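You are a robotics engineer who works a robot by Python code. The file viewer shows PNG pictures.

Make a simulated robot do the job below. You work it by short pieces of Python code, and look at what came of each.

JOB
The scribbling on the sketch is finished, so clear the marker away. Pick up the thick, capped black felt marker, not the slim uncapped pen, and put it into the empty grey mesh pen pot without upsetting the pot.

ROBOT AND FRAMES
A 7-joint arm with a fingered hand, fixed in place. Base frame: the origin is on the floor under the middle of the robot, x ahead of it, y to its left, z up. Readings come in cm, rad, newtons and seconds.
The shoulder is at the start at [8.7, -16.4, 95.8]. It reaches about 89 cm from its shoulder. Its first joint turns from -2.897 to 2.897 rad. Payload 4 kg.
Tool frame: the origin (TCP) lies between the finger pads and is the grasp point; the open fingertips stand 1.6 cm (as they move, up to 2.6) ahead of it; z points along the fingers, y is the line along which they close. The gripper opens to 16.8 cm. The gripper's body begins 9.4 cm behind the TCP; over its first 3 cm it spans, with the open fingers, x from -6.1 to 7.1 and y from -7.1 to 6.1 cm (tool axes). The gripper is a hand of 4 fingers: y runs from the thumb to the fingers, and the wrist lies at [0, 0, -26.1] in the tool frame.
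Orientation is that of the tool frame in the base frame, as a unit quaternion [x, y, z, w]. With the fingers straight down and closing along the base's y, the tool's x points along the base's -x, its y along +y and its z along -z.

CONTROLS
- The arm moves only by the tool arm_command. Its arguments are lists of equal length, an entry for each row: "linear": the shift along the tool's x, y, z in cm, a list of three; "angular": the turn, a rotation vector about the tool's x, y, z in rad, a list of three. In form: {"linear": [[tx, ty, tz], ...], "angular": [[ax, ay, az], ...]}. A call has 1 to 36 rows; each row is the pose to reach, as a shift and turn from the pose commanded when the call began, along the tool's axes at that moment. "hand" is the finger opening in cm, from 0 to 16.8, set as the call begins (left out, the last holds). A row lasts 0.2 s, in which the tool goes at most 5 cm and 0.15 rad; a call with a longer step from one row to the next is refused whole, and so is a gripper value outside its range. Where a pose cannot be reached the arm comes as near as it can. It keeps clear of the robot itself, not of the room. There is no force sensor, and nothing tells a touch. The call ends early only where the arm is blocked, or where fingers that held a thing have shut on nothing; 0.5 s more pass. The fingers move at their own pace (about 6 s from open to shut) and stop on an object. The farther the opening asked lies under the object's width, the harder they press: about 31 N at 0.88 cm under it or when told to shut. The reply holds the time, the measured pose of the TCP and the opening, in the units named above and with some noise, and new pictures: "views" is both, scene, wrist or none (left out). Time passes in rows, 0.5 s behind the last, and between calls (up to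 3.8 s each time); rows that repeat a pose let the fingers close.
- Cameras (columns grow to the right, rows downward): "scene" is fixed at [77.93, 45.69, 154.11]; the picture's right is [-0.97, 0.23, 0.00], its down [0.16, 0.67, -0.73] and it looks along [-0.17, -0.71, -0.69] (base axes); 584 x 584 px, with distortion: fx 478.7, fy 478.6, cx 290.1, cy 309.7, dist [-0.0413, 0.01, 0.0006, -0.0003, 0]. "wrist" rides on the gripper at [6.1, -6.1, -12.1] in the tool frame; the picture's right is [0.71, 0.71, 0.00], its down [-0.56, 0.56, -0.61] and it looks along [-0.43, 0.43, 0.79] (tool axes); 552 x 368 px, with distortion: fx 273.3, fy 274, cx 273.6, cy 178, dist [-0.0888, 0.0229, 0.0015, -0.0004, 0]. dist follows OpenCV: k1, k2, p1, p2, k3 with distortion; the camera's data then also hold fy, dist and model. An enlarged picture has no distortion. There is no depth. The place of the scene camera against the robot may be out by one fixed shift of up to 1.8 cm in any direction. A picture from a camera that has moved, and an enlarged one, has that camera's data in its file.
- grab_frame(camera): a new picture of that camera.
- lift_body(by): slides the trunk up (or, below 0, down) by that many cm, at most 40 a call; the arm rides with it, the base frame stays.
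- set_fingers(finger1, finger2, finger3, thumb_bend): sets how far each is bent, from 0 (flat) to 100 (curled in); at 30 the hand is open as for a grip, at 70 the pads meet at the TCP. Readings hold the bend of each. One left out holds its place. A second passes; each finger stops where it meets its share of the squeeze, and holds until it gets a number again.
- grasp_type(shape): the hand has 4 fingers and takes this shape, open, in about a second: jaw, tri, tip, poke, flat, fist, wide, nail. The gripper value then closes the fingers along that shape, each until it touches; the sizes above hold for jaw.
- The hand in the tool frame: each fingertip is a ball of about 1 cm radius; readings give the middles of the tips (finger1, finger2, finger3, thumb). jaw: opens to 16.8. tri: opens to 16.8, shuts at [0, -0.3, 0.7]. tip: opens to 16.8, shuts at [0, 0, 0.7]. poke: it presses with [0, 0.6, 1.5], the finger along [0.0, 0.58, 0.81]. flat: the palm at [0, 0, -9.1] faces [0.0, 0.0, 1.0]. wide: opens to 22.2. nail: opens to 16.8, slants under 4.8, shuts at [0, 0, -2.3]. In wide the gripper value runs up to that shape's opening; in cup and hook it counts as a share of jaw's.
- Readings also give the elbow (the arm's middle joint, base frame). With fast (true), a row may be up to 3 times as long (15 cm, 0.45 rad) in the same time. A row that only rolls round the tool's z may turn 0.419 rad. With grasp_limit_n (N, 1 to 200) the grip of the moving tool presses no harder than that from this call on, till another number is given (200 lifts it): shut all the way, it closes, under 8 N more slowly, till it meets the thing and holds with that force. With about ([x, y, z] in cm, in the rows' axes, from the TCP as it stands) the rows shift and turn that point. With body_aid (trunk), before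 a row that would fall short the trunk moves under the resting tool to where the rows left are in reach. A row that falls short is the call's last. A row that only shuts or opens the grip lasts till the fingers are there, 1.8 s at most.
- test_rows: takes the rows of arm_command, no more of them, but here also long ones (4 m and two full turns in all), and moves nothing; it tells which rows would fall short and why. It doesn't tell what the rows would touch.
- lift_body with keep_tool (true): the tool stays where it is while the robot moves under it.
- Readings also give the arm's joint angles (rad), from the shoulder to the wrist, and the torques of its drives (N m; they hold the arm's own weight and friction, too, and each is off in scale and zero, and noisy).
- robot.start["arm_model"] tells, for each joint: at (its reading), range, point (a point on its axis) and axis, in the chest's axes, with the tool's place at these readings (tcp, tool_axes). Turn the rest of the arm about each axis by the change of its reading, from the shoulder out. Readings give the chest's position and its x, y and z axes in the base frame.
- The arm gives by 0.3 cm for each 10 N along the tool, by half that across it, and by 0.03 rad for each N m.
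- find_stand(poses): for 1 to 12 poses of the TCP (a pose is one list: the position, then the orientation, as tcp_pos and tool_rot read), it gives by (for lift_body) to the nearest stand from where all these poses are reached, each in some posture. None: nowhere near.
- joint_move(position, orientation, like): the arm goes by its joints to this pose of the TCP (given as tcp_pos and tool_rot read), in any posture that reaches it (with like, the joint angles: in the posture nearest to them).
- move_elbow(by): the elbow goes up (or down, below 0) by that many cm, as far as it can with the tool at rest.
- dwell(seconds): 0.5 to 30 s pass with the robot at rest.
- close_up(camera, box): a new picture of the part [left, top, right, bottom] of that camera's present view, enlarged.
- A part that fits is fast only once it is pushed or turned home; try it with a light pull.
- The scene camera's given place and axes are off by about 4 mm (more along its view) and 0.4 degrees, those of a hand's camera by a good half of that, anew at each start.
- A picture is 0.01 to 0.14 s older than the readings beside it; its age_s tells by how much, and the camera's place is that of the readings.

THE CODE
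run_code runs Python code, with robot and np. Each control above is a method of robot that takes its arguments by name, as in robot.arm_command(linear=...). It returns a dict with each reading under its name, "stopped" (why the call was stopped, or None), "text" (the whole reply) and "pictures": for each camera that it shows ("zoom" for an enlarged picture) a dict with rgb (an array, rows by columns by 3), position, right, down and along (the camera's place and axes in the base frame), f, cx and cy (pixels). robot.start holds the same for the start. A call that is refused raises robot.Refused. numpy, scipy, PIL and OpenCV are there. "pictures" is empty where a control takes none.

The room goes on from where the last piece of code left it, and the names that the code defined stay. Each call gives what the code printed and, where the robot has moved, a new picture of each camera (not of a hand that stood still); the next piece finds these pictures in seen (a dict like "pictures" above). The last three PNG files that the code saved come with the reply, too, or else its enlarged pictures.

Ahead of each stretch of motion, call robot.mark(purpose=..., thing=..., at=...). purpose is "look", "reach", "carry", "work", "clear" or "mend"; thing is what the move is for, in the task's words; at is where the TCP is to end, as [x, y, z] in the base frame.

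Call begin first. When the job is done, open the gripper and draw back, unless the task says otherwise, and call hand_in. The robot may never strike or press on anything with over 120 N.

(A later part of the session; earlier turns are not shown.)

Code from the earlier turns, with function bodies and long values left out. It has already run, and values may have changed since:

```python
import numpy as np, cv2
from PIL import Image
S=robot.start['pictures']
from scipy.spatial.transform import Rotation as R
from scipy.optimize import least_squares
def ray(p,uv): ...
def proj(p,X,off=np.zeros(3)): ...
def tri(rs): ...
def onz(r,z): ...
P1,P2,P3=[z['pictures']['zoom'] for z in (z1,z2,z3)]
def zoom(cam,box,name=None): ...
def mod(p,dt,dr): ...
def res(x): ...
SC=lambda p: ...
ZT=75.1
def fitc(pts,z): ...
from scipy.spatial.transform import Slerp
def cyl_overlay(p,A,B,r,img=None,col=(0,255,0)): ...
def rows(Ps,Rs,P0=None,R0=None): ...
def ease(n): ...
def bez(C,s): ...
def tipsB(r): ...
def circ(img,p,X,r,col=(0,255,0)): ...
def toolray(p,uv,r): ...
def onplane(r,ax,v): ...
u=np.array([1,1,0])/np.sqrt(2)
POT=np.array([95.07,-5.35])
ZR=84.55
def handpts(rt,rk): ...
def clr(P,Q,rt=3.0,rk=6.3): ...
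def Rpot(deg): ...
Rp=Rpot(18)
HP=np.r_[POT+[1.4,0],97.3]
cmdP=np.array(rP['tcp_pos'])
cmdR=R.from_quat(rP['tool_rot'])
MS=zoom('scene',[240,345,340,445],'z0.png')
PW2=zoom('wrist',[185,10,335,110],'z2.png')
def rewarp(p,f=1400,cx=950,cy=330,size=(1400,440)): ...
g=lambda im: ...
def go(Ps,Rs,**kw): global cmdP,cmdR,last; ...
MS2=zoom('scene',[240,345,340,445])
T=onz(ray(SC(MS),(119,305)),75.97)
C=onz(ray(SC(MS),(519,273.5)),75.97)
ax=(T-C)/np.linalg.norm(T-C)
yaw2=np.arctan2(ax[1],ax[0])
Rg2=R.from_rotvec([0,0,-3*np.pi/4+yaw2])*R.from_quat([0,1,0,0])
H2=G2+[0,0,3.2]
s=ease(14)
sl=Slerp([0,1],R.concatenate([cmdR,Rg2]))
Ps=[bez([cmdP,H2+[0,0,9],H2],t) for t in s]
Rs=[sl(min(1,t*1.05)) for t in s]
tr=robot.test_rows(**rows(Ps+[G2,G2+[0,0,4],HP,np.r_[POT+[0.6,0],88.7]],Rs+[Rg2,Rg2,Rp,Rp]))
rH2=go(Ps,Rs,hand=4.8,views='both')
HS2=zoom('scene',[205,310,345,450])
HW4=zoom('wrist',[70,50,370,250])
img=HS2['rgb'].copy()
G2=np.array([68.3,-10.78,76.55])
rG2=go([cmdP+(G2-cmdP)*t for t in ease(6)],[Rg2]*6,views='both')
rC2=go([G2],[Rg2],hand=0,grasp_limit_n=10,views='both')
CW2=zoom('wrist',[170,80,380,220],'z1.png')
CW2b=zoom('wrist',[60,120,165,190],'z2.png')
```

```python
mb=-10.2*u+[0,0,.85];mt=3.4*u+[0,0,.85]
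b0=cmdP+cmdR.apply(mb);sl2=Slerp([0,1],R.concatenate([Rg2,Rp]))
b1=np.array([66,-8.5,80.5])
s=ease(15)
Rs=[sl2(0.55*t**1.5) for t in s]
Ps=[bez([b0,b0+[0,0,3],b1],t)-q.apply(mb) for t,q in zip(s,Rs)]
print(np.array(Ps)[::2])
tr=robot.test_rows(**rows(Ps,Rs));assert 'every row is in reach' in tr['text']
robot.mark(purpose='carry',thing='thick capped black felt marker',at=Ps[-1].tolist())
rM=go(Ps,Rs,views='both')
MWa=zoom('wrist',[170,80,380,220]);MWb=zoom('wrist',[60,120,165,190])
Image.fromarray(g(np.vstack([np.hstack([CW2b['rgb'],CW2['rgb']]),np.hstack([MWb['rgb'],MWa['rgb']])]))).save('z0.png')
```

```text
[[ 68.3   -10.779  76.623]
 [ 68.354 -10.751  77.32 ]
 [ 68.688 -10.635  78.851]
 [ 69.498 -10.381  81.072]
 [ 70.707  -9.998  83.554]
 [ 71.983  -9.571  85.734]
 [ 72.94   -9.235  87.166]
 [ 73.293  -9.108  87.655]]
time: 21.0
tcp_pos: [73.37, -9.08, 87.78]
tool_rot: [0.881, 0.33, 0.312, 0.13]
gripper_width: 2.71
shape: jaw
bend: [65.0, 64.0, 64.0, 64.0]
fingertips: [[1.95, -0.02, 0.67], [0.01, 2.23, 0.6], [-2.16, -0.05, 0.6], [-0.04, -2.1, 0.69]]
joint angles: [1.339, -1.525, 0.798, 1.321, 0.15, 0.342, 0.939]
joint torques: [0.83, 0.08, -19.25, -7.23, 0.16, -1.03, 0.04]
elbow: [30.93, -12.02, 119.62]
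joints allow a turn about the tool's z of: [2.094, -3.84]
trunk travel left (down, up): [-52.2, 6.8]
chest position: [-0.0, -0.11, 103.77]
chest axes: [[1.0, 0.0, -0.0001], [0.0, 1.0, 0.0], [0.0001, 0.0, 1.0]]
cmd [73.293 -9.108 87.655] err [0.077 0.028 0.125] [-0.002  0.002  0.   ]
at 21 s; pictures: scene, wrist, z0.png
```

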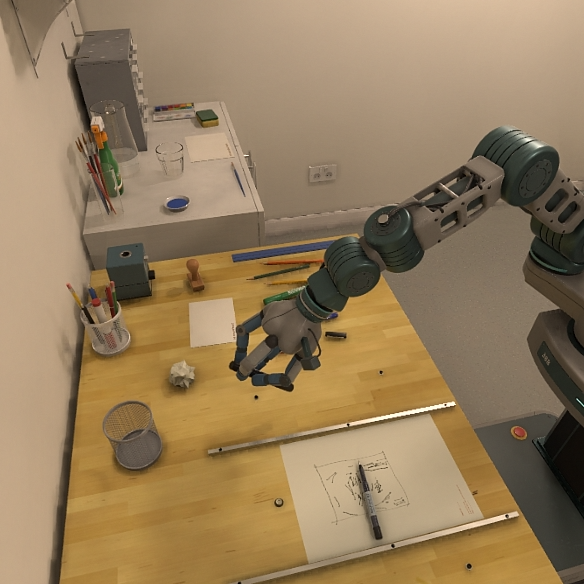

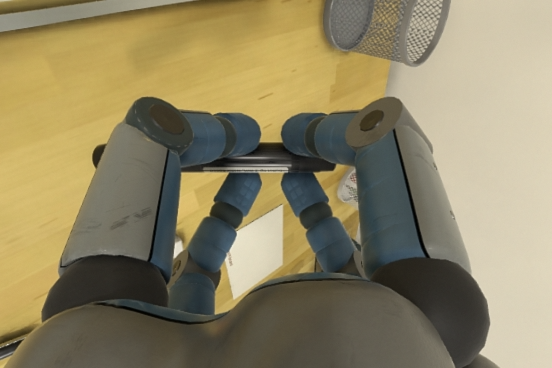

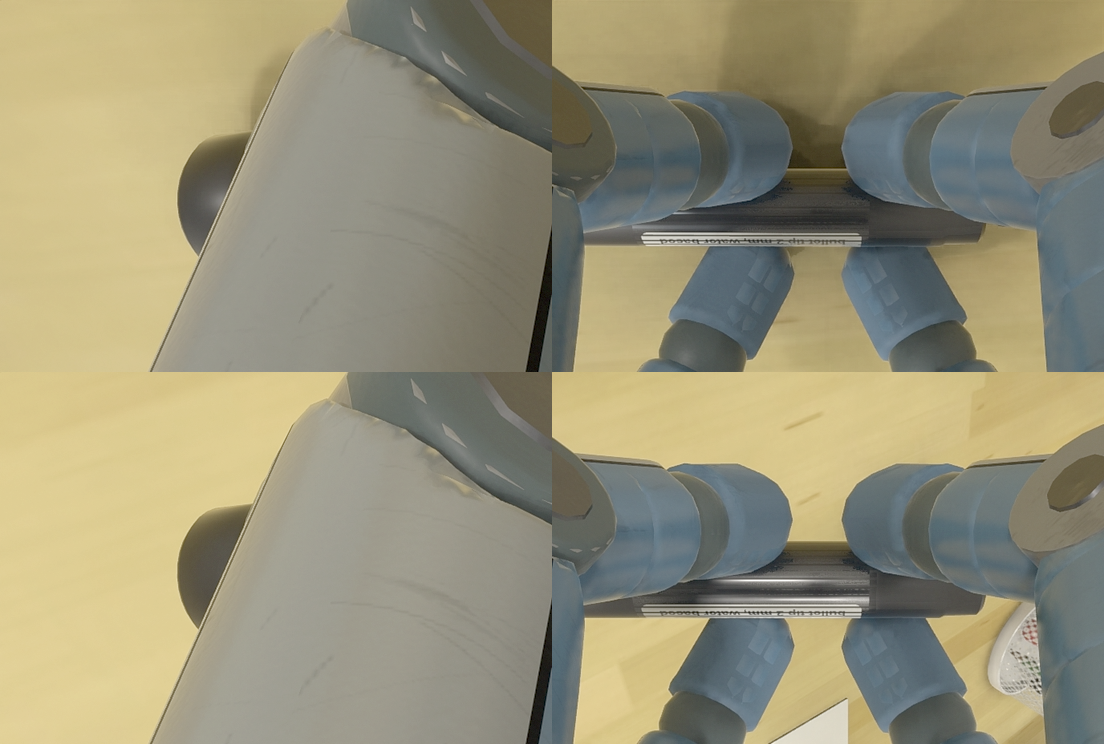

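```python
def ring(img,p,c,z,r,col=(0,255,0)):
    t=np.linspace(0,2*np.pi,80);pts=proj(p,np.c_[c[0]+r*np.cos(t),c[1]+r*np.sin(t),np.full_like(t,z)])
    cv2.polylines(img,[(pts*16).astype(np.int32)],True,col,1,cv2.LINE_AA,4)
rimW=[(385,130),(415,143),(431,180),(423,236),(391,300),(350,342),(314,355),(290,343)]
p=PW2;print('wrist rim',[fitc(rimW[1:-1],z) for z in (84.3,84.55,84.8)])
im=PW2['rgb'].copy();ring(im,PW2,POT,ZR,4.2);ring(im,PW2,POT,ZT,4.15);Image.fromarray(im).save('z2.png')
b0=cmdP+cmdR.apply(mb);HP=np.r_[POT+[1.3,0],97.0];b1=HP+Rp.apply(mb)
s=ease(20)
Rs=[sl2(min(1,0.55+0.45*t*1.15)) for t in s]
bot=np.array([bez([b0,b0+[8,1,3],b1+[-12,-0.8,1.5],b1],t) for t in s])
Ps=[b-q.apply(mb) for b,q in zip(bot,Rs)]
near=np.linalg.norm(bot[:,:2]-POT,axis=1)<7;print(bot[near][:,2].min(),b1)
tr=robot.test_rows(**rows(Ps,Rs));assert 'every row is in reach' in tr['text'] and bot[near][:,2].min()>86.5
robot.mark(purpose='carry',thing='thick capped black felt marker',at=HP.tolist())
rP2=go(Ps,Rs,views='both')
PS=zoom('scene',[55,325,205,475],'z0.png')
PW=zoom('wrist',[0,50,330,270],'z1.png')
```

```text
wrist rim [(array([95.851, -5.131,  4.164]), np.float64(0.032381303635188985)), (array([95.429, -5.126,  4.11 ]), np.float64(0.03196337248955228)), (array([95.006, -5.121,  4.056]), np.float64(0.031545441441625854))]
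87.03655908857073 [94.026 -5.35  87.037]
time: 25.4
tcp_pos: [96.4, -5.32, 96.93]
tool_rot: [0.747, 0.311, 0.543, 0.224]
gripper_width: 2.71
shape: jaw
bend: [65.0, 64.0, 64.0, 64.0]
fingertips: [[1.95, -0.02, 0.67], [0.01, 2.23, 0.6], [-2.16, -0.05, 0.6], [-0.04, -2.1, 0.69]]
joint angles: [0.778, -0.913, 1.197, 0.674, 0.126, 0.017, 0.824]
joint torques: [0.51, -0.44, -22.09, -8.4, 0.04, -1.71, 0.07]
elbow: [43.37, -8.07, 110.0]
joints allow a turn about the tool's z of: [2.094, -3.84]
trunk travel left (down, up): [-52.2, 6.8]
chest position: [0.04, -0.01, 103.72]
chest axes: [[1.0, 0.0, -0.0002], [0.0, 1.0, 0.0], [0.0002, 0.0, 1.0]]
cmd [96.37 -5.35 97.  ] err [ 0.03  0.03 -0.07] [-0.     0.001  0.003]
at 25 s; pictures: scene, wrist, z2.png, z0.png, z1.png
```

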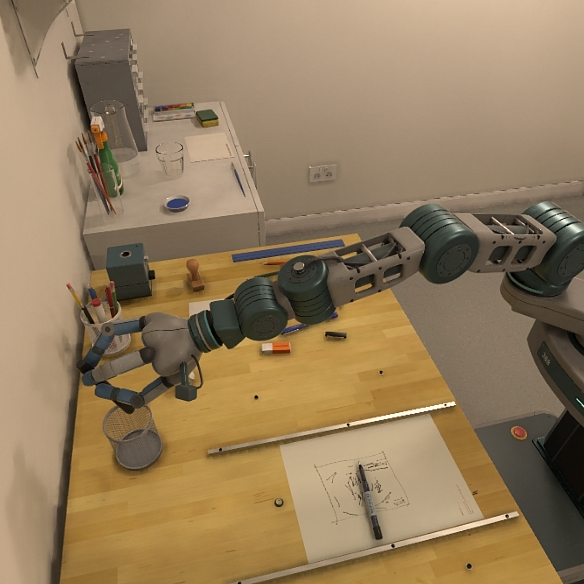

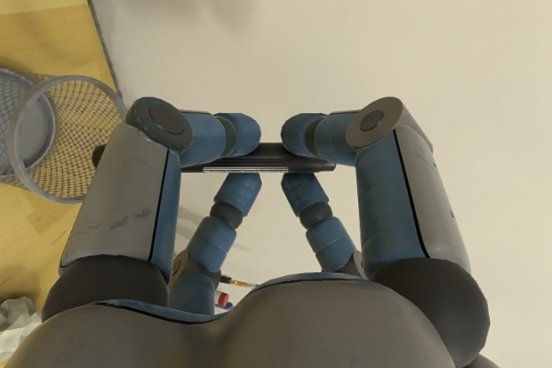

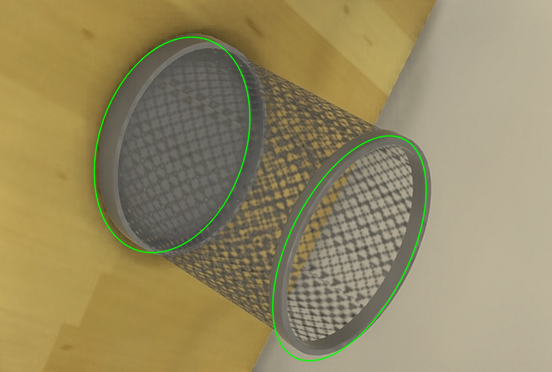

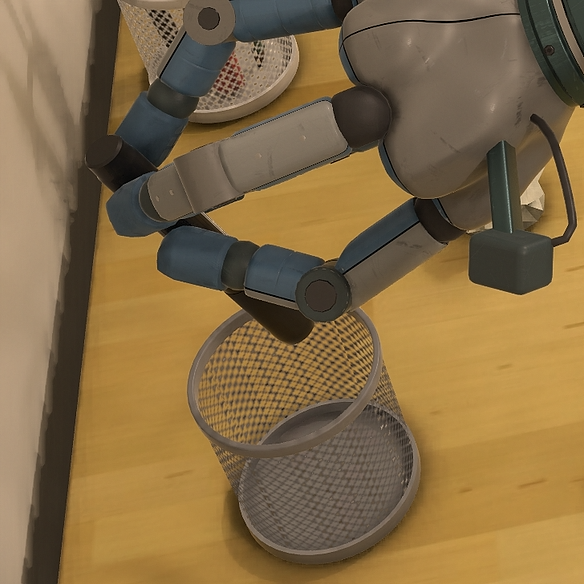

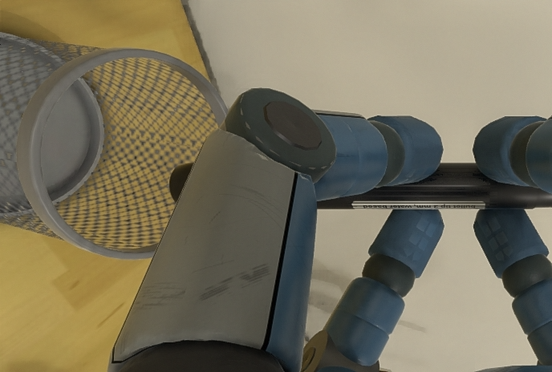

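```python
rimS=[(150,186),(200,127),(260,98),(318,90),(372,101),(410,135)]
rimW3=[(130,48),(170,54),(202,75),(222,103),(140,259),(110,257)]
def rr(x):
    out=[]
    for p,pts in ((SC(P2),rimS),(PW2,rimW[1:-1]),(PW,rimW3)):
        out+=[np.linalg.norm(onz(ray(p,q),x[2])[:2]-x[:2])-x[3] for q in pts]
    return out
sr=least_squares(rr,[*POT,ZR,4.2]);print(sr.x,np.round(sr.fun,2))
Q=R.from_quat(rP2['tool_rot']);Pm=np.array(rP2['tcp_pos'])
for i,p in enumerate((SC(PS),PW)):
    im=cyl_overlay(p,Pm+Q.apply(mb),Pm+Q.apply(mt),0.84);ring(im,p,sr.x[:2],sr.x[2],sr.x[3],(255,0,0))
    h,r=handpts(2.1,5.8)
    for k in list(range(75,90,3))+[89]:circ(im,p,Pm+Q.apply(h[k]),r[k],(0,255,255))
    Image.fromarray(im).resize((im.shape[1]*2,im.shape[0]*2)).save(f'z{i}.png')
POT=sr.x[:2].copy();ZR=sr.x[2]
t=np.linspace(0,2*np.pi,180);rim=np.c_[POT[0]+3.97*np.cos(t),POT[1]+3.97*np.sin(t),np.full_like(t,ZR-0.15)]
for deg in (18,22):
  for dx in (0.6,1.2):
    for z in (88.5,88.8,89.1):
        P=np.r_[POT+[dx,0],z];print(deg,dx,z,round(clr(P,Rpot(deg),2.1,5.8),2),round(clr(P,Rpot(deg),3.0,6.35),2),P+Rpot(deg).apply(mb)-[*POT,0])
```

```text
[95.009 -5.167 84.773  4.119] [-0.    0.13  0.11  0.09  0.09  0.01 -0.04  0.02  0.03 -0.05 -0.1  -0.06  0.05  0.07 -0.01 -0.12 -0.11 -0.1 ]
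18 0.6 88.5 0.33 -0.07 [-1.744 -0.    78.537]
18 0.6 88.8 0.62 0.22 [-1.744 -0.    78.837]
18 0.6 89.1 0.92 0.52 [-1.744 -0.    79.137]
18 1.2 88.5 0.27 -0.11 [-1.144 -0.    78.537]
18 1.2 88.8 0.57 0.19 [-1.144 -0.    78.837]
18 1.2 89.1 0.86 0.48 [-1.144 -0.    79.137]
22 0.6 88.5 0.59 0.14 [-2.433 -0.    78.724]
22 0.6 88.8 0.88 0.44 [-2.433 -0.    79.024]
22 0.6 89.1 1.18 0.74 [-2.433 -0.    79.324]
22 1.2 88.5 0.56 0.12 [-1.833 -0.    78.724]
22 1.2 88.8 0.86 0.42 [-1.833 -0.    79.024]
22 1.2 89.1 1.15 0.72 [-1.833 -0.    79.324]
at 25 s; pictures: z0.png, z1.png
```

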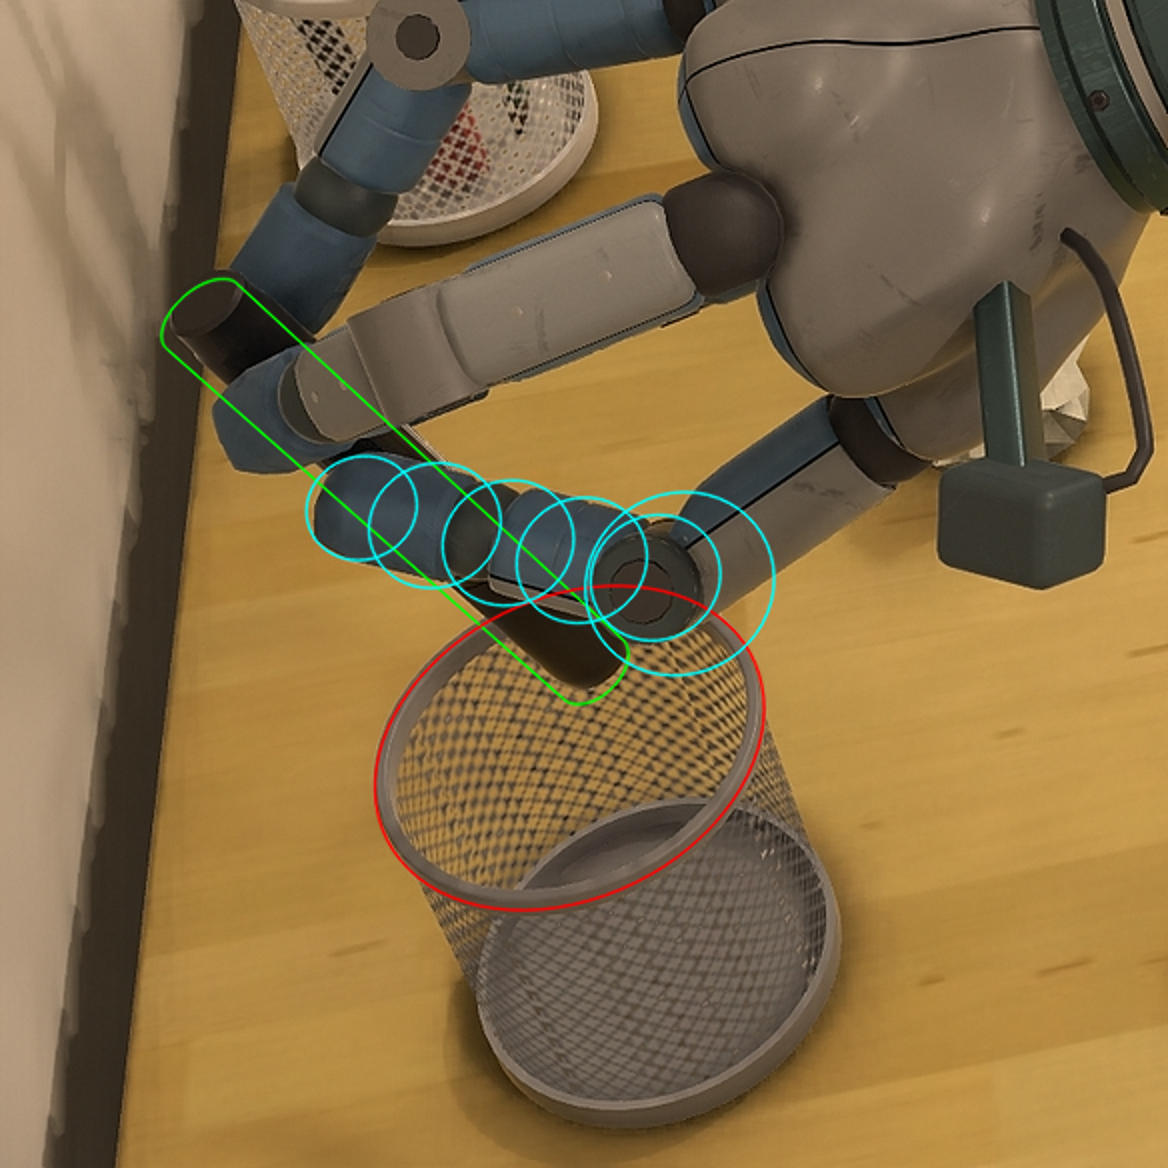

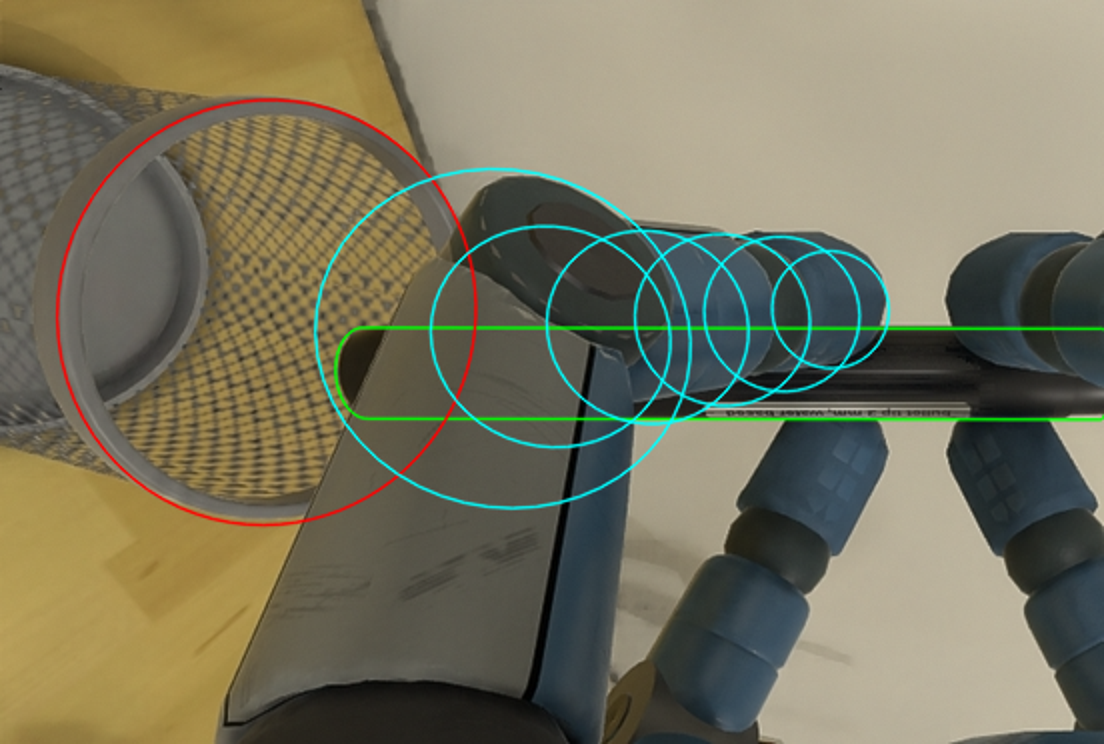

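```python
Rr=Rpot(20);PR=np.r_[POT+[0.9,-0.05],88.85]
print(clr(PR,Rr,2.8,6.2),PR+Rr.apply(mb)-[*POT,0])
s=ease(10);sl3=Slerp([0,1],R.concatenate([cmdR,Rr]))
robot.mark(purpose='carry',thing='thick capped black felt marker',at=PR.tolist())
rR=go([cmdP+(PR-cmdP)*t for t in s],[sl3(t) for t in s],views='both')
RS=zoom('scene',[55,345,195,485],'z0.png')
RW=zoom('wrist',[20,50,350,270],'z1.png')
```

```text
0.4719120557255698 [-1.79  -0.05  78.974]
time: 27.8
tcp_pos: [96.01, -5.11, 88.9]
tool_rot: [0.756, 0.316, 0.53, 0.218]
gripper_width: 2.71
shape: jaw
bend: [65.0, 64.0, 64.0, 64.0]
fingertips: [[1.95, -0.02, 0.67], [0.01, 2.23, 0.6], [-2.16, -0.05, 0.6], [-0.04, -2.1, 0.69]]
joint angles: [0.764, -0.897, 1.34, 0.656, 0.124, -0.073, 0.838]
joint torques: [0.69, -0.7, -21.92, -7.79, 0.09, -1.73, 0.1]
elbow: [44.05, -8.13, 106.12]
joints allow a turn about the tool's z of: [2.094, -3.84]
trunk travel left (down, up): [-52.2, 6.8]
chest position: [-0.09, 0.06, 103.95]
chest axes: [[1.0, 0.0, -0.0001], [0.0, 1.0, 0.0], [0.0001, 0.0, 1.0]]
cmd [95.909 -5.217 88.85 ] err [0.101 0.107 0.05 ] [-0.001  0.001  0.006]
at 28 s; pictures: scene, wrist, z0.png, z1.png
```

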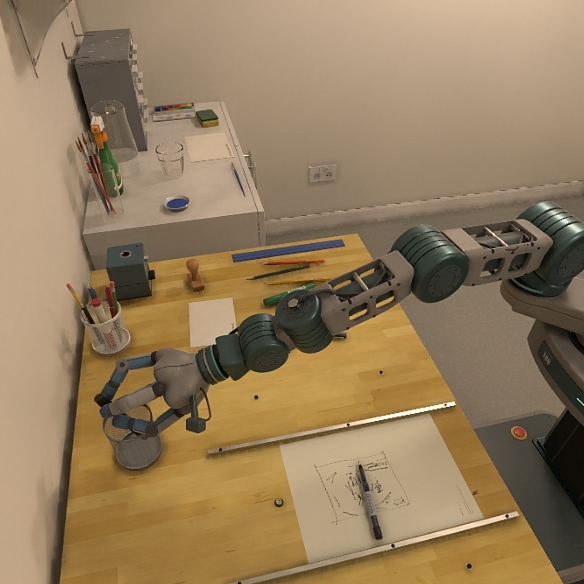

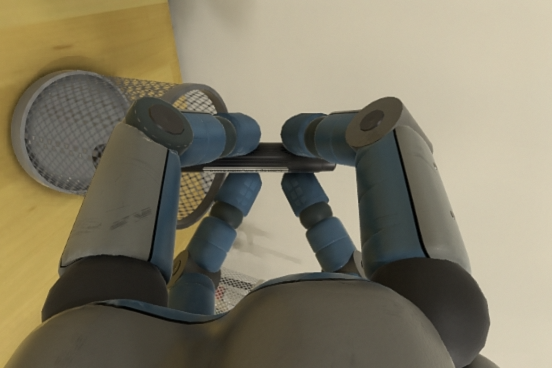

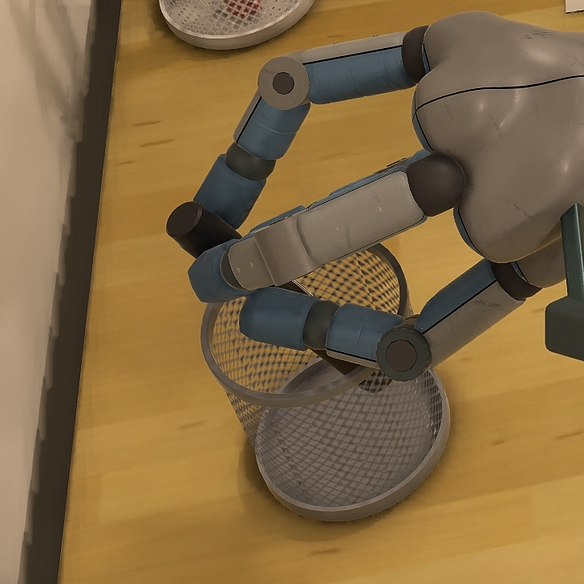

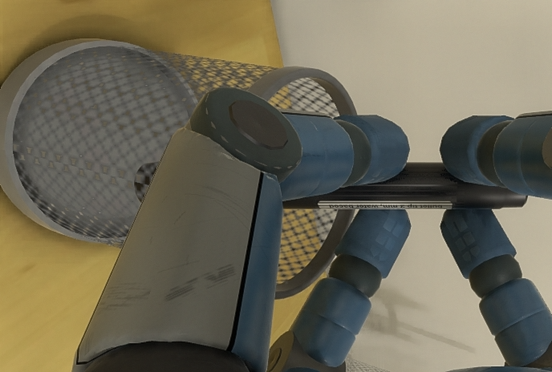

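```python
robot.mark(purpose='clear',thing='thick capped black felt marker',at=PR.tolist())
rO=go([cmdP],[cmdR],hand=3.8,views='both')
OS=zoom('scene',[55,345,195,485],'z0.png')
OW=zoom('wrist',[20,50,350,270],'z1.png')
```

```text
time: 29.1
tcp_pos: [96.0, -5.1, 88.9]
tool_rot: [0.756, 0.316, 0.53, 0.218]
gripper_width: 3.79
shape: jaw
bend: [61.0, 61.0, 61.0, 61.0]
fingertips: [[2.79, -0.02, 0.55], [-0.01, 2.73, 0.59], [-2.73, 0.02, 0.68], [-0.01, -2.8, 0.66]]
joint angles: [0.764, -0.899, 1.34, 0.658, 0.124, -0.075, 0.838]
joint torques: [0.52, -0.36, -22.12, -8.08, 0.08, -1.6, 0.09]
elbow: [44.05, -8.13, 106.12]
joints allow a turn about the tool's z of: [2.094, -3.84]
trunk travel left (down, up): [-52.2, 6.8]
chest position: [-0.09, 0.06, 103.95]
chest axes: [[1.0, 0.0, -0.0001], [0.0, 1.0, 0.0], [0.0001, 0.0, 1.0]]
cmd [95.909 -5.217 88.85 ] err [0.091 0.117 0.05 ] [-0.001  0.001  0.006]
at 29 s; pictures: scene, wrist, z0.png, z1.png
```

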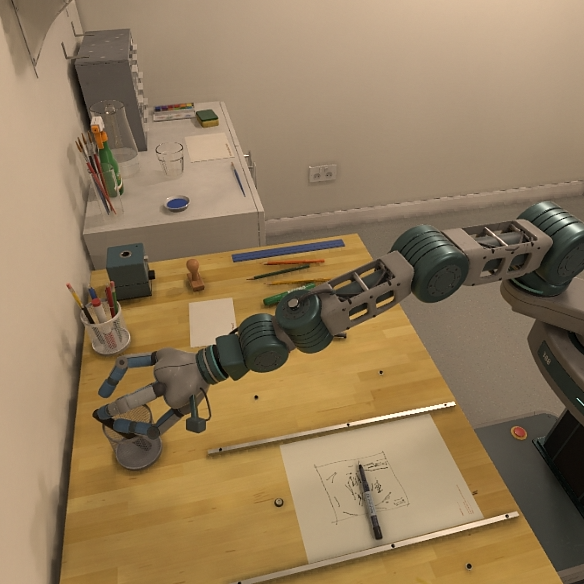

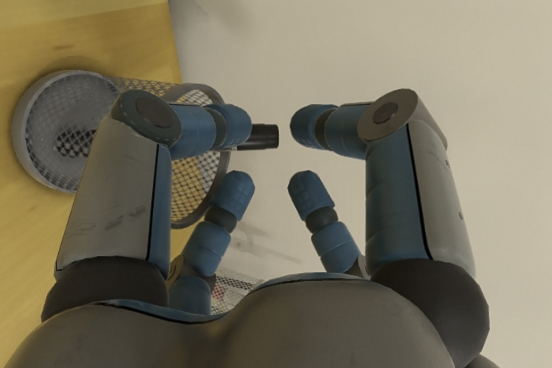

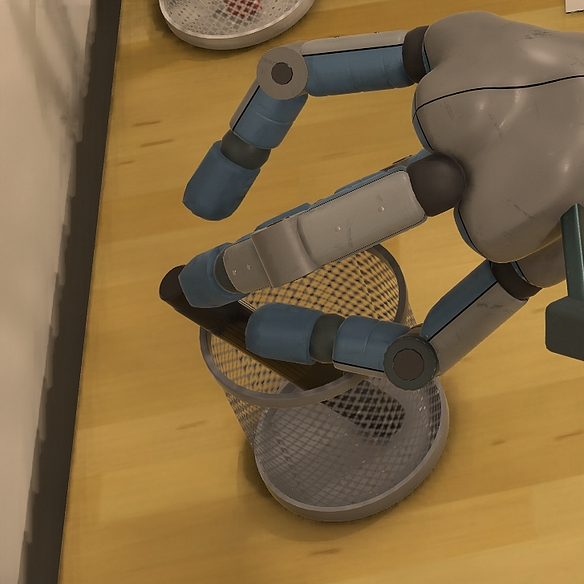

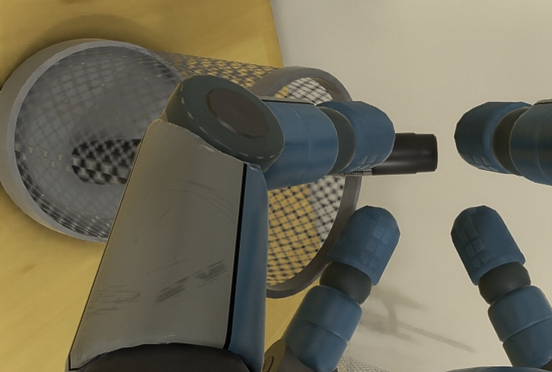

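```python
E=np.array([79,-9,103.0])
n=14;s=[0.25*k/n+0.75*e for k,e in zip(range(1,n+1),ease(n))]
Ps=[bez([cmdP,cmdP+[-3,0,8],E],t) for t in s]
tr=robot.test_rows(**rows(Ps,[cmdR]*n));assert 'every row is in reach' in tr['text']
robot.mark(purpose='clear',thing='thick capped black felt marker',at=E.tolist())
rE=go(Ps,[cmdR]*n,hand=12,views='both')
ES=zoom('scene',[80,385,180,485])
Image.fromarray(np.hstack([P2['rgb'],ES['rgb']])).save('z0.png')
Image.fromarray(np.hstack([S['scene']['rgb'],rE['pictures']['scene']['rgb']])).save('z1.png')
```

```text
time: 32.4
tcp_pos: [79.16, -9.12, 102.99]
tool_rot: [0.756, 0.316, 0.53, 0.218]
gripper_width: 12.1
shape: jaw
bend: [42.0, 42.0, 42.0, 41.0]
fingertips: [[6.94, -0.02, 0.68], [0.05, 6.89, 0.66], [-6.88, 0.02, 0.68], [-0.04, -6.98, 0.72]]
joint angles: [1.468, -1.649, 0.728, 1.286, 0.171, -0.087, 0.86]
joint torques: [-0.12, 0.0, -18.79, -8.12, 0.02, -1.51, 0.08]
elbow: [27.57, -12.84, 120.97]
joints allow a turn about the tool's z of: [2.094, -3.84]
trunk travel left (down, up): [-52.2, 6.8]
chest position: [0.03, 0.04, 103.74]
chest axes: [[1.0, 0.0, -0.0002], [0.0, 1.0, 0.0001], [0.0002, -0.0001, 1.0]]
cmd [ 79.  -9. 103.] err [ 0.16 -0.12 -0.01] [-0.001  0.001  0.006]
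at 32 s; pictures: scene, wrist, z0.png, z1.png
```

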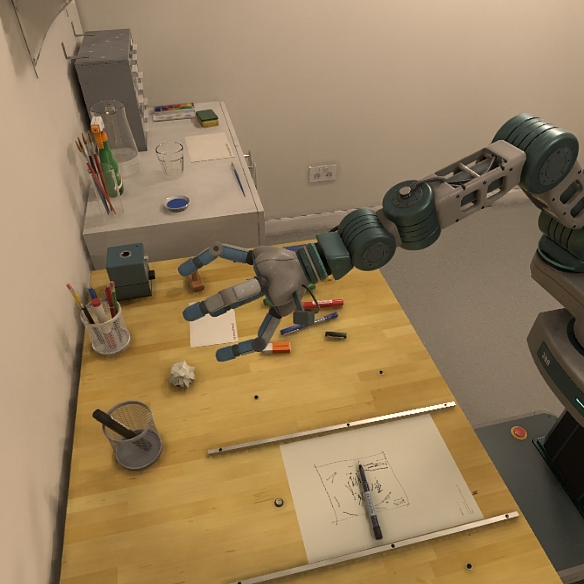

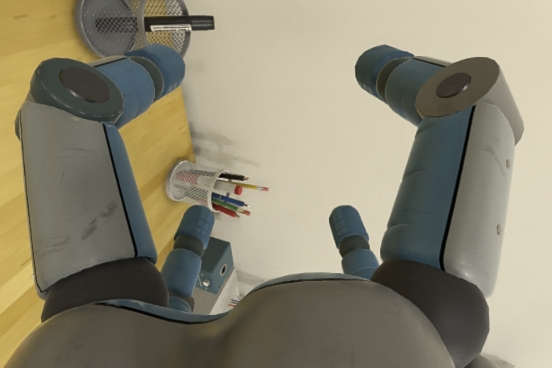

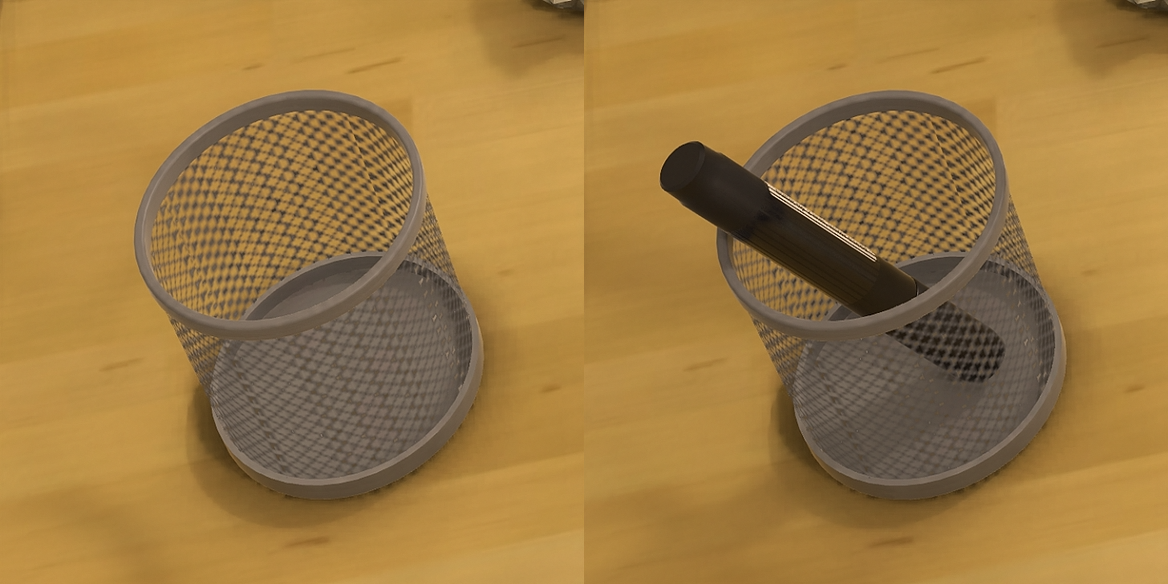

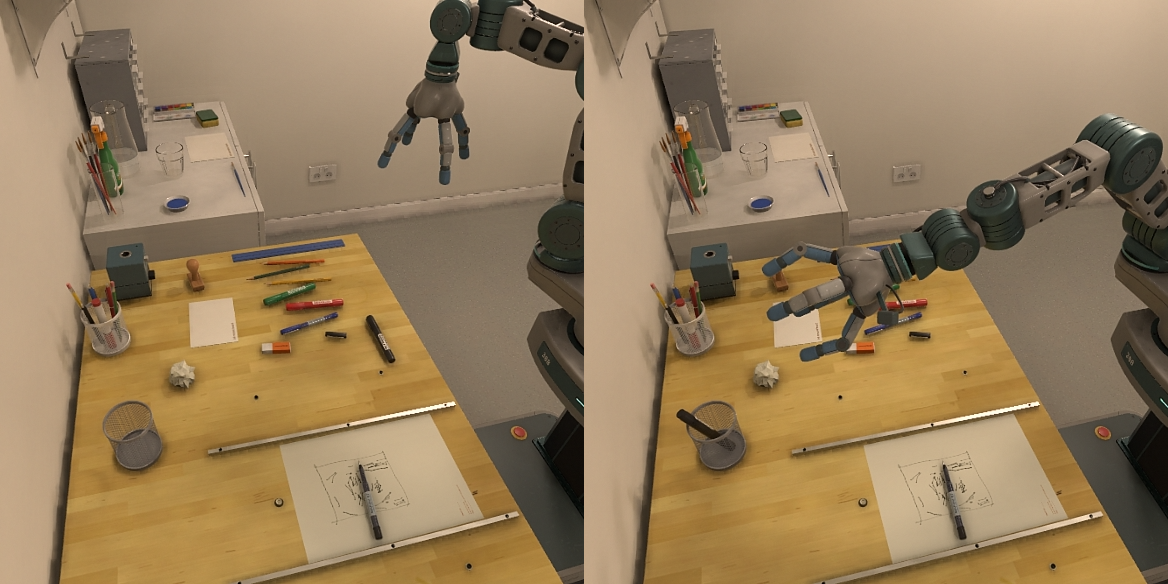

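Request:
hand_in()

```text
Handed in.
```

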